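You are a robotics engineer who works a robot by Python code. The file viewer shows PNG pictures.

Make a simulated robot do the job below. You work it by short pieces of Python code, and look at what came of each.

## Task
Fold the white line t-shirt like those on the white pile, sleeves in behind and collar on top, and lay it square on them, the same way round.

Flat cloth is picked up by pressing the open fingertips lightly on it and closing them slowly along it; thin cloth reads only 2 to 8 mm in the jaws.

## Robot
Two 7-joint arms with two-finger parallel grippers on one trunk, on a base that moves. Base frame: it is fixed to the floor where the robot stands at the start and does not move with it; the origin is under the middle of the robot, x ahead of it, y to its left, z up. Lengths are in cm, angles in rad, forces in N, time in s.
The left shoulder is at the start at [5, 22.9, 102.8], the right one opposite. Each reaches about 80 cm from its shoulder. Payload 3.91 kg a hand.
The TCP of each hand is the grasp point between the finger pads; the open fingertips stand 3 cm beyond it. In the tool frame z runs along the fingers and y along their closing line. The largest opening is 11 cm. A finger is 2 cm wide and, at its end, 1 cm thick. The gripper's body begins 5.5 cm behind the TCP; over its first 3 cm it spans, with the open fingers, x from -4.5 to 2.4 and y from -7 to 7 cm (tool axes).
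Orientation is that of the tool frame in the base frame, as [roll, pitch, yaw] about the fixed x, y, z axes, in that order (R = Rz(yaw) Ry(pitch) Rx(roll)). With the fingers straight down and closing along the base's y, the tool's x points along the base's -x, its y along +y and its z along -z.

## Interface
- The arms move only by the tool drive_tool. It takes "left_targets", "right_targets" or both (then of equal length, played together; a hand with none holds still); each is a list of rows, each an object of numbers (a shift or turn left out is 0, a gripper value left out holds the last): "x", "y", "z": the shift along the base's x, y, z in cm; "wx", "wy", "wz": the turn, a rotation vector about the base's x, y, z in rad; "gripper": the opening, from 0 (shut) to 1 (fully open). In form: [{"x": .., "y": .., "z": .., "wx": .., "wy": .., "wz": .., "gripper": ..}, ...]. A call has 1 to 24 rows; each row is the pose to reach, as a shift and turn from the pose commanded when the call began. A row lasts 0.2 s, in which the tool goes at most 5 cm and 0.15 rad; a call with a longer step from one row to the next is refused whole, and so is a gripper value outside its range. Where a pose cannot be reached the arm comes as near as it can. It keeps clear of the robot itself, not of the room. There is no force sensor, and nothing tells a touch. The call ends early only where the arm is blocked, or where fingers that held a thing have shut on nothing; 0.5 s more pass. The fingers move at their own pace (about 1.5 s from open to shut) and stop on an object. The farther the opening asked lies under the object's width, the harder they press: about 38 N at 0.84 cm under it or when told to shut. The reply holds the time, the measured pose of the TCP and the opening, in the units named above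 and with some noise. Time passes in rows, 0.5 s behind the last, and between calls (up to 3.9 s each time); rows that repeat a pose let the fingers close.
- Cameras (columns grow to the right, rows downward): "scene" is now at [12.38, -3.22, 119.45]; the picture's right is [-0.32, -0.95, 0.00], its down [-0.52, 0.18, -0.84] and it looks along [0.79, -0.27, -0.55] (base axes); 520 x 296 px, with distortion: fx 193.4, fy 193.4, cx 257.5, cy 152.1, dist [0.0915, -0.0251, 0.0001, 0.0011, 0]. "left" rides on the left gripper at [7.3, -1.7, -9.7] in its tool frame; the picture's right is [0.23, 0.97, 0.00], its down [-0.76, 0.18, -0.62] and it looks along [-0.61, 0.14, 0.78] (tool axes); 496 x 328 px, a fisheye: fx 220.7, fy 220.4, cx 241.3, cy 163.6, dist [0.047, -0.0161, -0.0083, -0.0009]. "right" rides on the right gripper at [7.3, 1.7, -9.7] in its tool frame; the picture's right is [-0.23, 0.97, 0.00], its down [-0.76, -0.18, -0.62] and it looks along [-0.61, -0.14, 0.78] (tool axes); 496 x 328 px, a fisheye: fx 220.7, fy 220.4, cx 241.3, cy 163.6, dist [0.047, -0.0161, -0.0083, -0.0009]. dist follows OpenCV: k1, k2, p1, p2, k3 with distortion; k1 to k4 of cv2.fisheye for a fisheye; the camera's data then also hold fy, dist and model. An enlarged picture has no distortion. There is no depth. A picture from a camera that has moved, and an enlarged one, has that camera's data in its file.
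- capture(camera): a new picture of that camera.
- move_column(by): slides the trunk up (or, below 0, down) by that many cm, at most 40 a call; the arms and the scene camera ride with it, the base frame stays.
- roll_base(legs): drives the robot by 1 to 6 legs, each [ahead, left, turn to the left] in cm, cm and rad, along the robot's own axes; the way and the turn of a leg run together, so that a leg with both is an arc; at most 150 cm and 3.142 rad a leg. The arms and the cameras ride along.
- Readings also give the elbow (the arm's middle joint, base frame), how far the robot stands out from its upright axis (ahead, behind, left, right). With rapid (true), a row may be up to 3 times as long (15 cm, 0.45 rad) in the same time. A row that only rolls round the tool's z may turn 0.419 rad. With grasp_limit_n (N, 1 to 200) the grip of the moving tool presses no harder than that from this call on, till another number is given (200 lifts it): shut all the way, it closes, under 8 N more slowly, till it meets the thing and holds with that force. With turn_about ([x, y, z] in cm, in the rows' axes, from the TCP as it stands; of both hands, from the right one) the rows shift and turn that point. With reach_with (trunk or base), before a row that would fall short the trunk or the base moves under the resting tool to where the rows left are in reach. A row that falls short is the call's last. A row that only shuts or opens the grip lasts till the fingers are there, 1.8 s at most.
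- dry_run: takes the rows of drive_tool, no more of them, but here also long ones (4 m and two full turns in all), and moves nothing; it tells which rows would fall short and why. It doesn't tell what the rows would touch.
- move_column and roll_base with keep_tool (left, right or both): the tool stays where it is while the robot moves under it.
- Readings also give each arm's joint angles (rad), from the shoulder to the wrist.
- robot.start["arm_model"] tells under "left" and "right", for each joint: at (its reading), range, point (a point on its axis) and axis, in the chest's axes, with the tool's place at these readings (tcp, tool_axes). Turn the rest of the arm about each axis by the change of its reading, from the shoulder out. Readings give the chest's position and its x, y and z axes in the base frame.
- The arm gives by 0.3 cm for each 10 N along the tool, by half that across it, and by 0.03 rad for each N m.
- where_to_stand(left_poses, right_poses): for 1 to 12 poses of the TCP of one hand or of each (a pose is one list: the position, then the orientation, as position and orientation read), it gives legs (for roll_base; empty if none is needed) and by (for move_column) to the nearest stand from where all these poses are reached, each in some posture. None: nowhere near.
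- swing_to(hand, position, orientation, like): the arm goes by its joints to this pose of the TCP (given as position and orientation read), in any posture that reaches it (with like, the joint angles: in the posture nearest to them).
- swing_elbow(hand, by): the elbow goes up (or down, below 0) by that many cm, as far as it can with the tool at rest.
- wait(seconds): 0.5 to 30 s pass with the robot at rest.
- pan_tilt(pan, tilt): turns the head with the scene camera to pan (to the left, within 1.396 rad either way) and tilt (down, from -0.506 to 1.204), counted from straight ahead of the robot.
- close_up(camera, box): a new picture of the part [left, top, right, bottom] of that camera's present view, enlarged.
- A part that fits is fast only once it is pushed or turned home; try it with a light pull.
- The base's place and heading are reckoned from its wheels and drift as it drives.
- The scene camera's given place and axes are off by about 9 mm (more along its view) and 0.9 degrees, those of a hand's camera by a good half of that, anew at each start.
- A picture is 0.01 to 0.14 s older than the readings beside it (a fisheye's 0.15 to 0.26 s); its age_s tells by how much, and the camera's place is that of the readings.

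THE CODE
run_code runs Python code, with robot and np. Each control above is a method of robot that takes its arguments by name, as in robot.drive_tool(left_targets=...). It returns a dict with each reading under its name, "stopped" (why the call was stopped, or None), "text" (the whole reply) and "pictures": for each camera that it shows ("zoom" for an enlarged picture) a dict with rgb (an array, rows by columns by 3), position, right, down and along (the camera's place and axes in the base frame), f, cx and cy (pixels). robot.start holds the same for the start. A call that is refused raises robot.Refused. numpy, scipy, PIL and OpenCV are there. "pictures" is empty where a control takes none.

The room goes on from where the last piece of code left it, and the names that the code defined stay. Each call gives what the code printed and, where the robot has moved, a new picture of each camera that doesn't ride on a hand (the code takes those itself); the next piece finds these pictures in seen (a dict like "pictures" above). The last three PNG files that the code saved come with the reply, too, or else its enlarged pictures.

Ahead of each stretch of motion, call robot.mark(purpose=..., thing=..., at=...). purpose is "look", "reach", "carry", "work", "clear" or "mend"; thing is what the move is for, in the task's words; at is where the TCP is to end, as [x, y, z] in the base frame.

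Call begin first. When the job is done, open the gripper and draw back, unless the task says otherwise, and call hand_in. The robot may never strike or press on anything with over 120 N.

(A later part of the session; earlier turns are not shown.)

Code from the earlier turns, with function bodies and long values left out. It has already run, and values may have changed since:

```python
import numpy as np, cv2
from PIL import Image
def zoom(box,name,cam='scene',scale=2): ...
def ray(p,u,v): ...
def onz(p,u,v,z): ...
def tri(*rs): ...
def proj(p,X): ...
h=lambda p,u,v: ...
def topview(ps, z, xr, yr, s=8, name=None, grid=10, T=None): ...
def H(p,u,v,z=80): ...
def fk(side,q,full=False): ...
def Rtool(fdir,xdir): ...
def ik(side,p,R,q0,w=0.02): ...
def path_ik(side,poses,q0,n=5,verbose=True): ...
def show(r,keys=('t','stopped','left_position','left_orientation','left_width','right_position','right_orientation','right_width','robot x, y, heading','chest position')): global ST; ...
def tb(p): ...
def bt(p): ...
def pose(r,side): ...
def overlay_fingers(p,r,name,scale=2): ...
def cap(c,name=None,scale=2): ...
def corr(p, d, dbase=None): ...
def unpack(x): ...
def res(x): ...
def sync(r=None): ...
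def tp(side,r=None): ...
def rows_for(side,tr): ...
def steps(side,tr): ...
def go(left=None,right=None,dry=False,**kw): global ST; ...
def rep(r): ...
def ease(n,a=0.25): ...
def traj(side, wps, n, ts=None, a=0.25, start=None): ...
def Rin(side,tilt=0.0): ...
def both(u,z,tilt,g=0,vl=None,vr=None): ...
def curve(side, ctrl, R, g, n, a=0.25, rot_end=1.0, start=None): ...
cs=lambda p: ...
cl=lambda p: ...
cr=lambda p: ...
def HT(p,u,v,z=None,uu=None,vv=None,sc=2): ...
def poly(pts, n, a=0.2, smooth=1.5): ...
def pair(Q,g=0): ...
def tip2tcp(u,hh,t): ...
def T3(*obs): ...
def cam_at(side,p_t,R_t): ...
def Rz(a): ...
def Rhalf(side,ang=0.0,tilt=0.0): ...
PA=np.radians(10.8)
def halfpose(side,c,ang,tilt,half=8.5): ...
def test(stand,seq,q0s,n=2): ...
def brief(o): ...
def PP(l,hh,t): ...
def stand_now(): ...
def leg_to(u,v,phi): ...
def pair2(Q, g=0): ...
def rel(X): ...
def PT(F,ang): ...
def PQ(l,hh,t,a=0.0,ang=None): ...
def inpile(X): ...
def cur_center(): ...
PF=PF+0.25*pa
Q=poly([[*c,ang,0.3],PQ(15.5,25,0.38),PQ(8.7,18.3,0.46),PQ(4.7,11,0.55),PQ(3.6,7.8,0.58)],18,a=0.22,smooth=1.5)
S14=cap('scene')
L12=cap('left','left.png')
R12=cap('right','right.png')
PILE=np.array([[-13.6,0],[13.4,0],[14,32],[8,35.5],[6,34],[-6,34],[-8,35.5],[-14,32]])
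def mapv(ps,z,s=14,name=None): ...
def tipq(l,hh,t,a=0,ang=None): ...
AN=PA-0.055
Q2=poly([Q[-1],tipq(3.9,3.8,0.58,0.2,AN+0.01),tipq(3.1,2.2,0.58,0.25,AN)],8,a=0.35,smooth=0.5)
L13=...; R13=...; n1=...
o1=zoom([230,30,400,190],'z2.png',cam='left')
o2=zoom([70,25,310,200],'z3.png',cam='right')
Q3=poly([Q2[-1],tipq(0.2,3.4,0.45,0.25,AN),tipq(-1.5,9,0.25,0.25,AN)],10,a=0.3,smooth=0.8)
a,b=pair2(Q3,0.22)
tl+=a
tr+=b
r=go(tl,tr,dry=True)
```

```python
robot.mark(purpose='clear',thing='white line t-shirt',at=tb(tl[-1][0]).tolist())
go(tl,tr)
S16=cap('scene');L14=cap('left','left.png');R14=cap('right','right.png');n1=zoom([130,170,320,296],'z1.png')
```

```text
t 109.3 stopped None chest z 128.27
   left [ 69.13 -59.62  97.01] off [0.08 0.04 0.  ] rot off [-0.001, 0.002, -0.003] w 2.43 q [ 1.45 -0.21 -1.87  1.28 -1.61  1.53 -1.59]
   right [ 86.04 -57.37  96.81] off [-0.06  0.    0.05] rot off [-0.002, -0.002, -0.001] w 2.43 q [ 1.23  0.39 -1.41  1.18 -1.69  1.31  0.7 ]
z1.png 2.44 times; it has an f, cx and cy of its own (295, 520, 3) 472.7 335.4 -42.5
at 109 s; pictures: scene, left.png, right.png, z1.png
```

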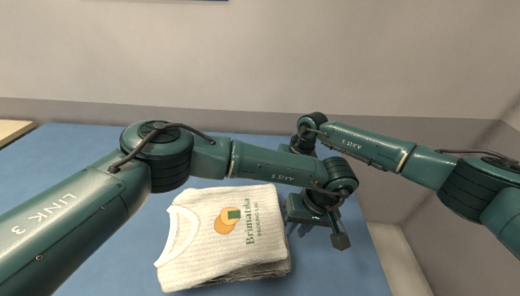

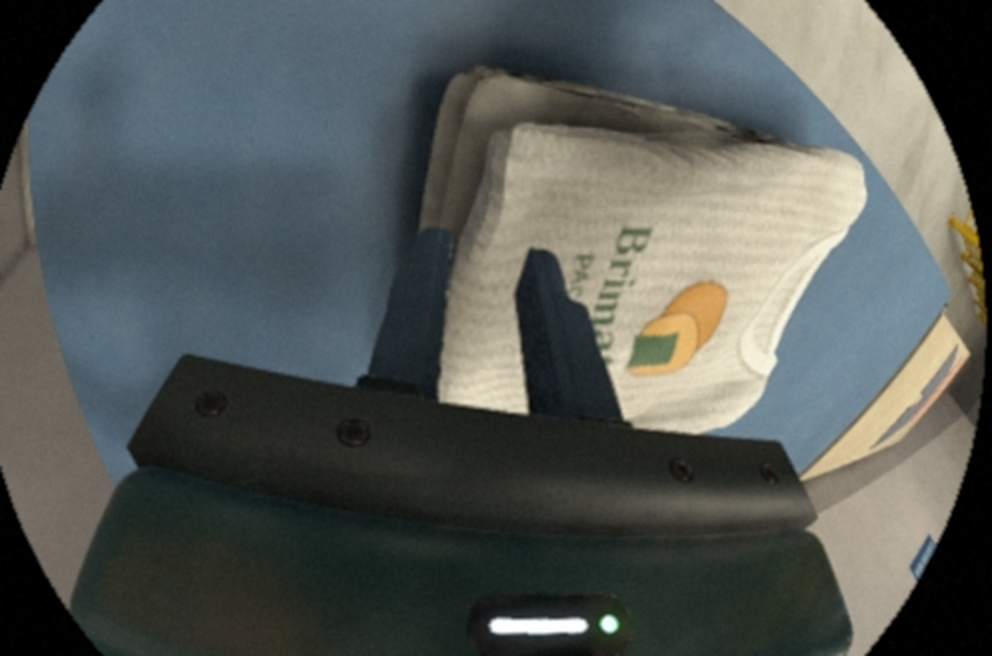

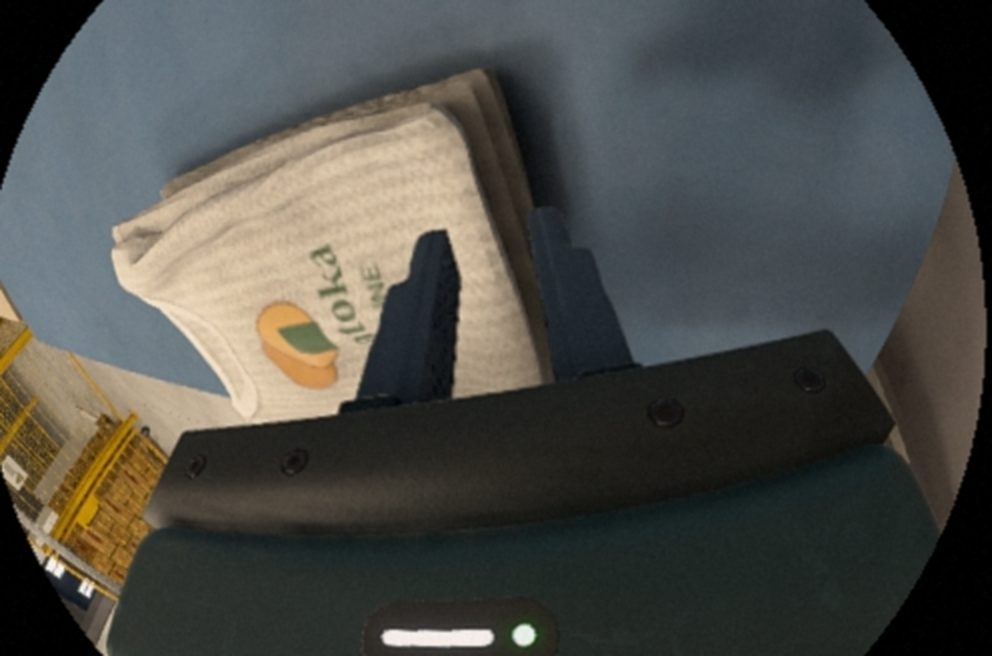

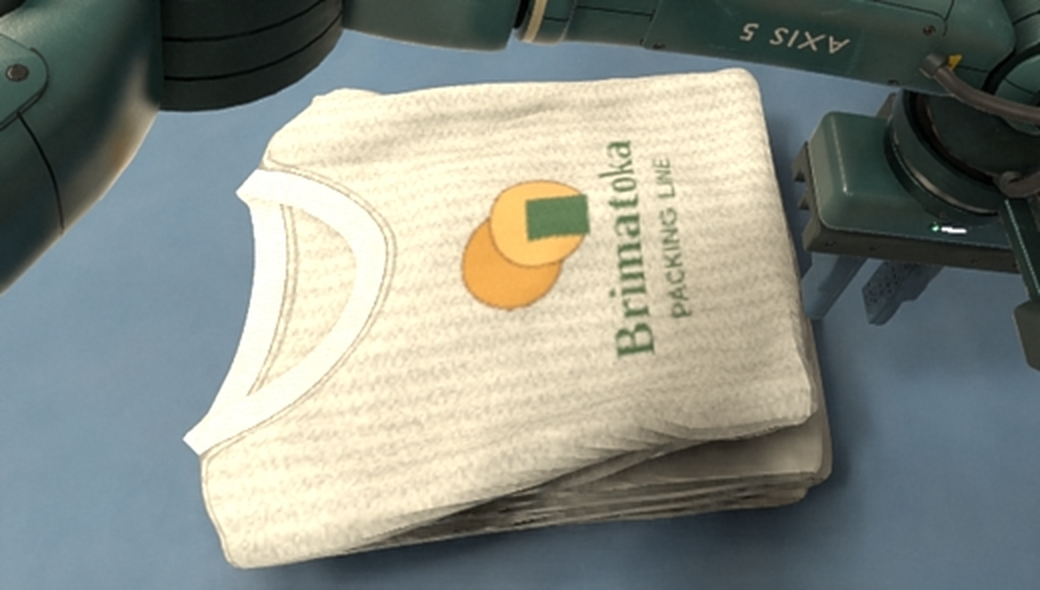

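```python
for n,obs in dict(shoulderN=[(cs(n1),232,566),(cl(L14),853,153)],colF=[(cs(n1),237,192),(cr(R14),150,300)],colN=[(cs(n1),184,437),(cr(R14),232,403)],foldN=[(cs(n1),808,421),(cl(L14),517,126)],foldF=[(cs(n1),749,71),(cr(R14),440,108)],green=[(cs(n1),557,217),(cl(L14),652,351),(cr(R14),305,338)],orange=[(cs(n1),508,310),(cl(L14),712,281),(cr(R14),320,388)]).items():
    X,e=T3(*obs);print(n,inpile(X),e)
mapv([cs(S16),cs(n1)],87.2,name='top.png')
o1=zoom([200,20,445,170],'z2.png',cam='left');o2=zoom([45,20,285,215],'z3.png',cam='right')
```

```text
shoulderN [-15.57  31.66   0.87] [0.2, 0.2]
colF [ 5.9  36.19  1.77] [0.49, 0.49]
colN [-9.04 35.71  1.47] [0.02, 0.02]
foldN [-11.91   1.36   3.34] [0.2, 0.2]
foldF [12.64  0.75  2.76] [0.06, 0.06]
green [ 1.49 14.76  3.7 ] [0.19, 0.22, 0.12]
orange [-4.13 17.67  3.14] [0.17, 0.2, 0.09]
z2.png 1.20 times; it has an f, cx and cy of its own (496, 496, 3) 264.8 57.4 397.3
z3.png 1.28 times; it has an f, cx and cy of its own (496, 496, 3) 283.2 430.7 360.5
at 109 s; pictures: top.png, z2.png, z3.png
```

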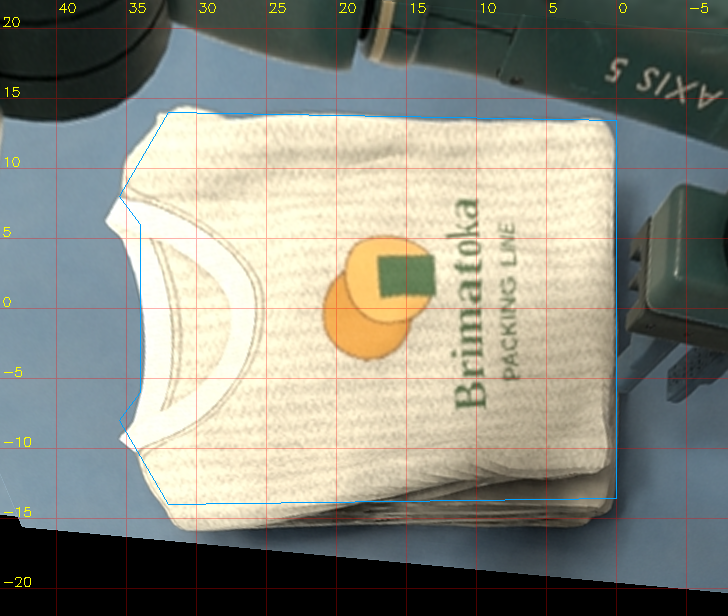

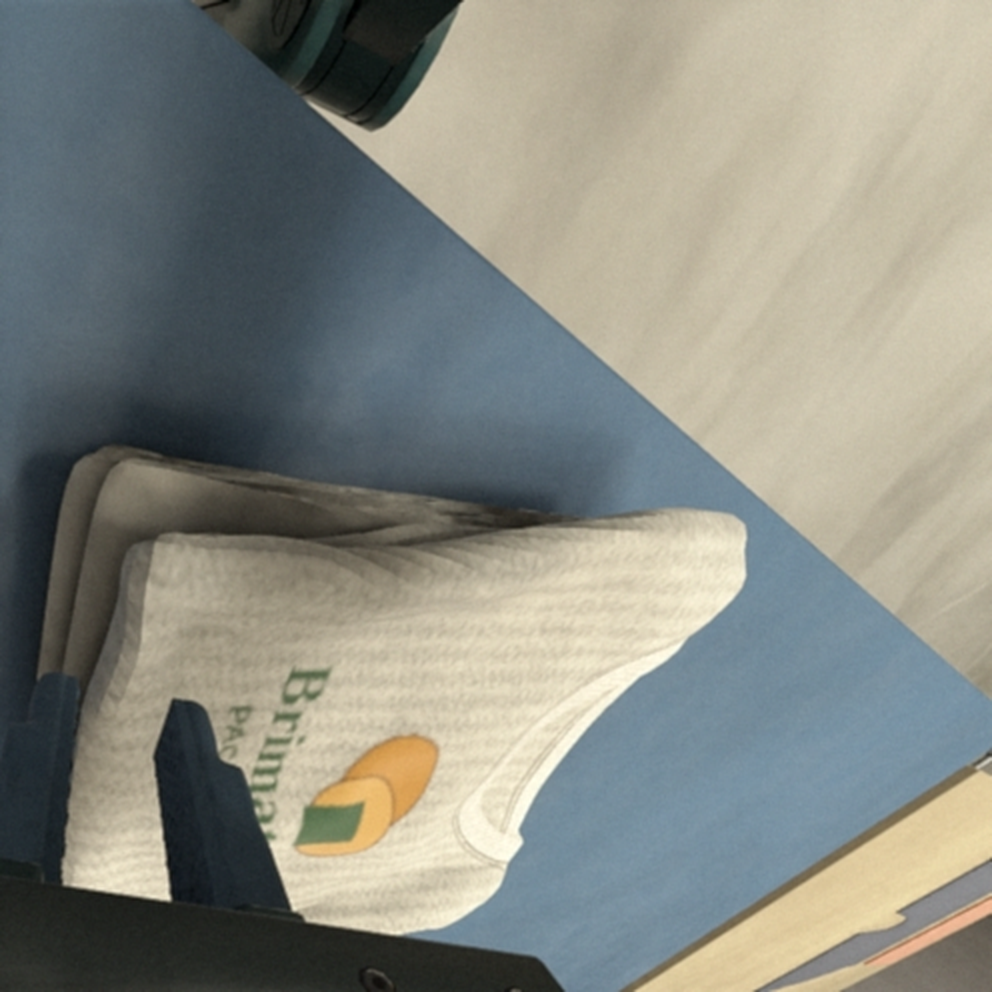

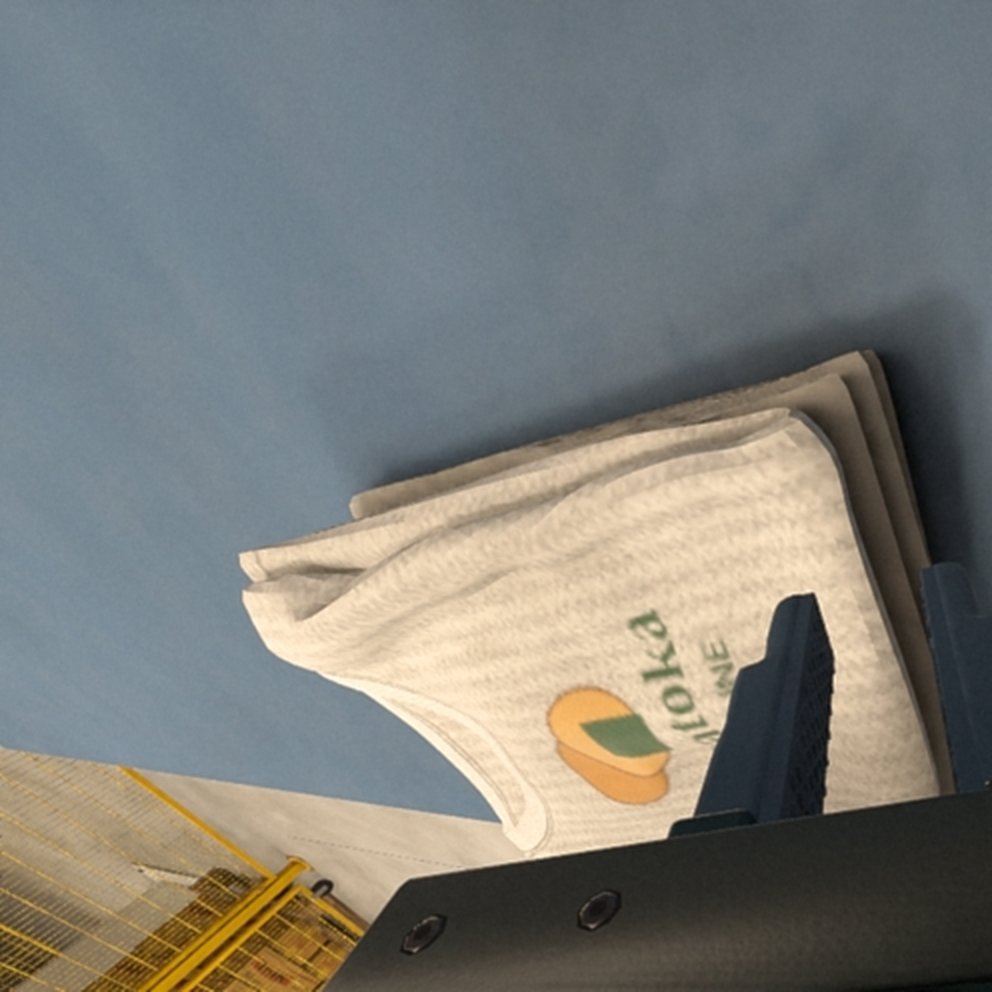

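```python
tl=curve('left',[[68,-56,112],[61,-30,116]],Rhalf('left',0.3,0),1.0,13)
tr=curve('right',[[84,-62,110],[72,-76,114]],Rhalf('right',0.6,0),1.0,13)
r=go(tl,tr,dry=True)
if 'every row' in r['text']:
    robot.mark(purpose='clear',thing='white line t-shirt on the white pile',at=tb(tl[-1][0]).tolist())
    go(tl,tr)
    S17=cap('scene');L15=cap('left','left.png');R15=cap('right');n1=zoom([130,170,320,296],'z1.png');mapv([cs(S17),cs(n1)],87.2,name='top.png')
```

```text
[('left', array([3.93, 0.03])), ('right', array([3.12, 0.05]))]
every row is in reach
t 112.4 stopped None chest z 128.22
   left [ 61.04 -30.02 115.98] off [ 0.04 -0.02 -0.02] rot off [0.004, -0.001, -0.003] w 10.95 q [ 1.78  1.04 -1.54  2.29 -1.35  1.66 -1.68]
   right [ 71.92 -76.   114.07] off [-0.08  0.    0.07] rot off [-0.001, -0.005, -0.001] w 10.98 q [ 1.48  1.07 -1.29  2.06 -1.52  1.76  0.48]
z1.png 2.44 times; it has an f, cx and cy of its own (295, 520, 3) 472.7 335.4 -42.5
at 112 s; pictures: scene, left.png, z1.png, top.png
```

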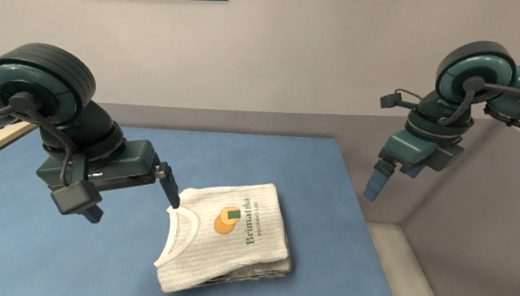

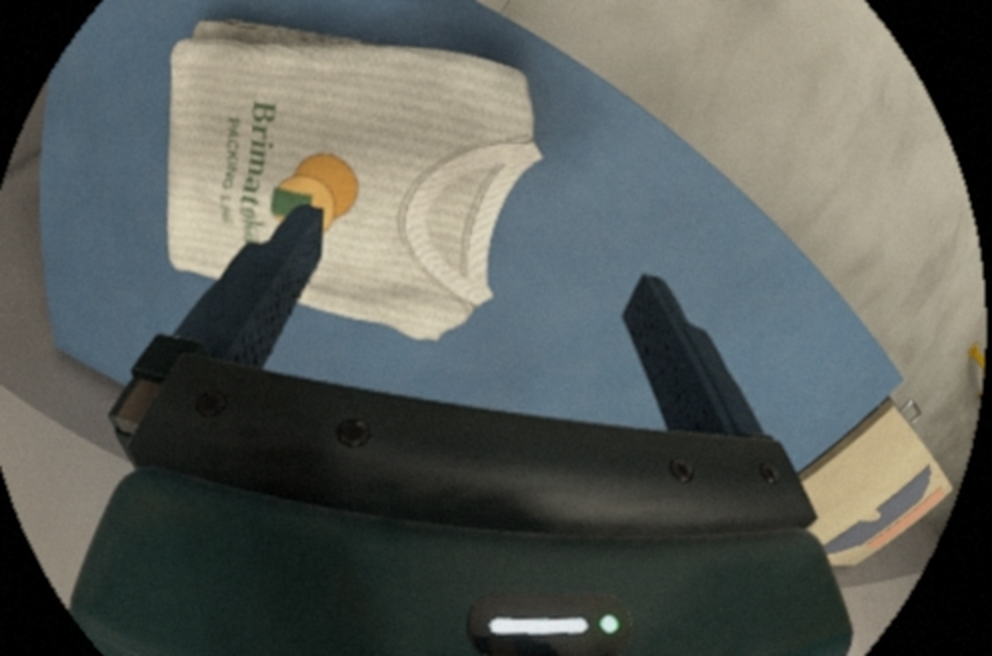

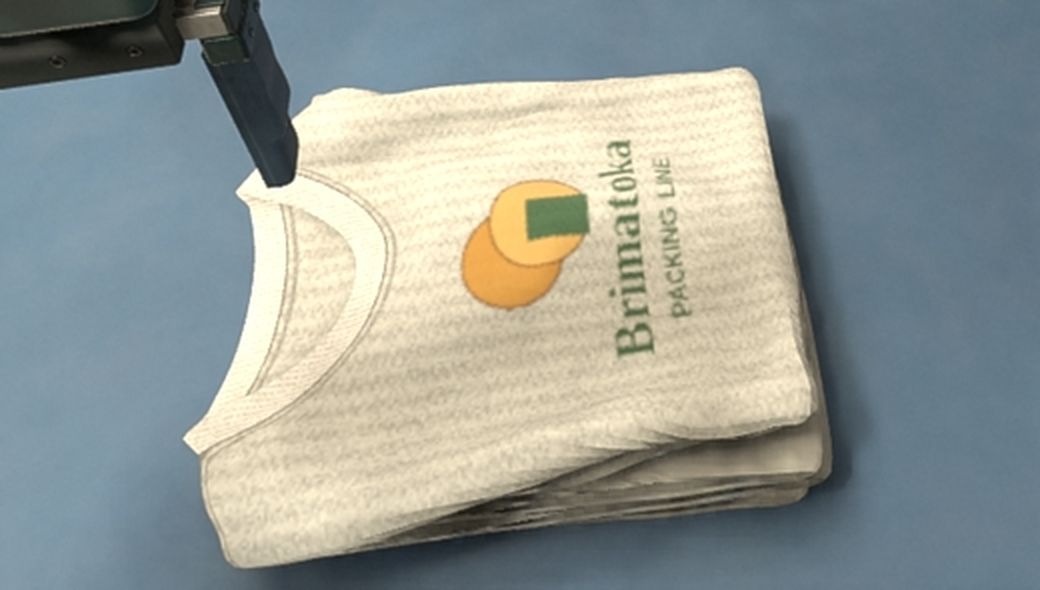

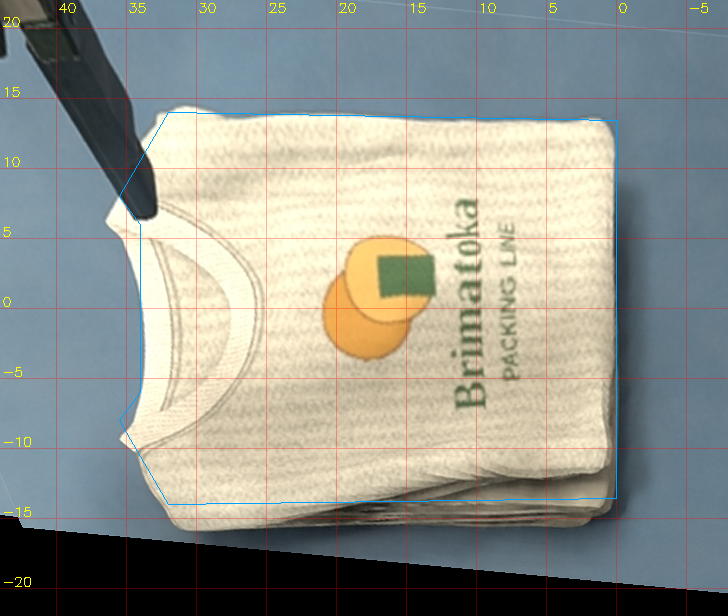

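Request:
hand_in()

```text
Handed in.
```

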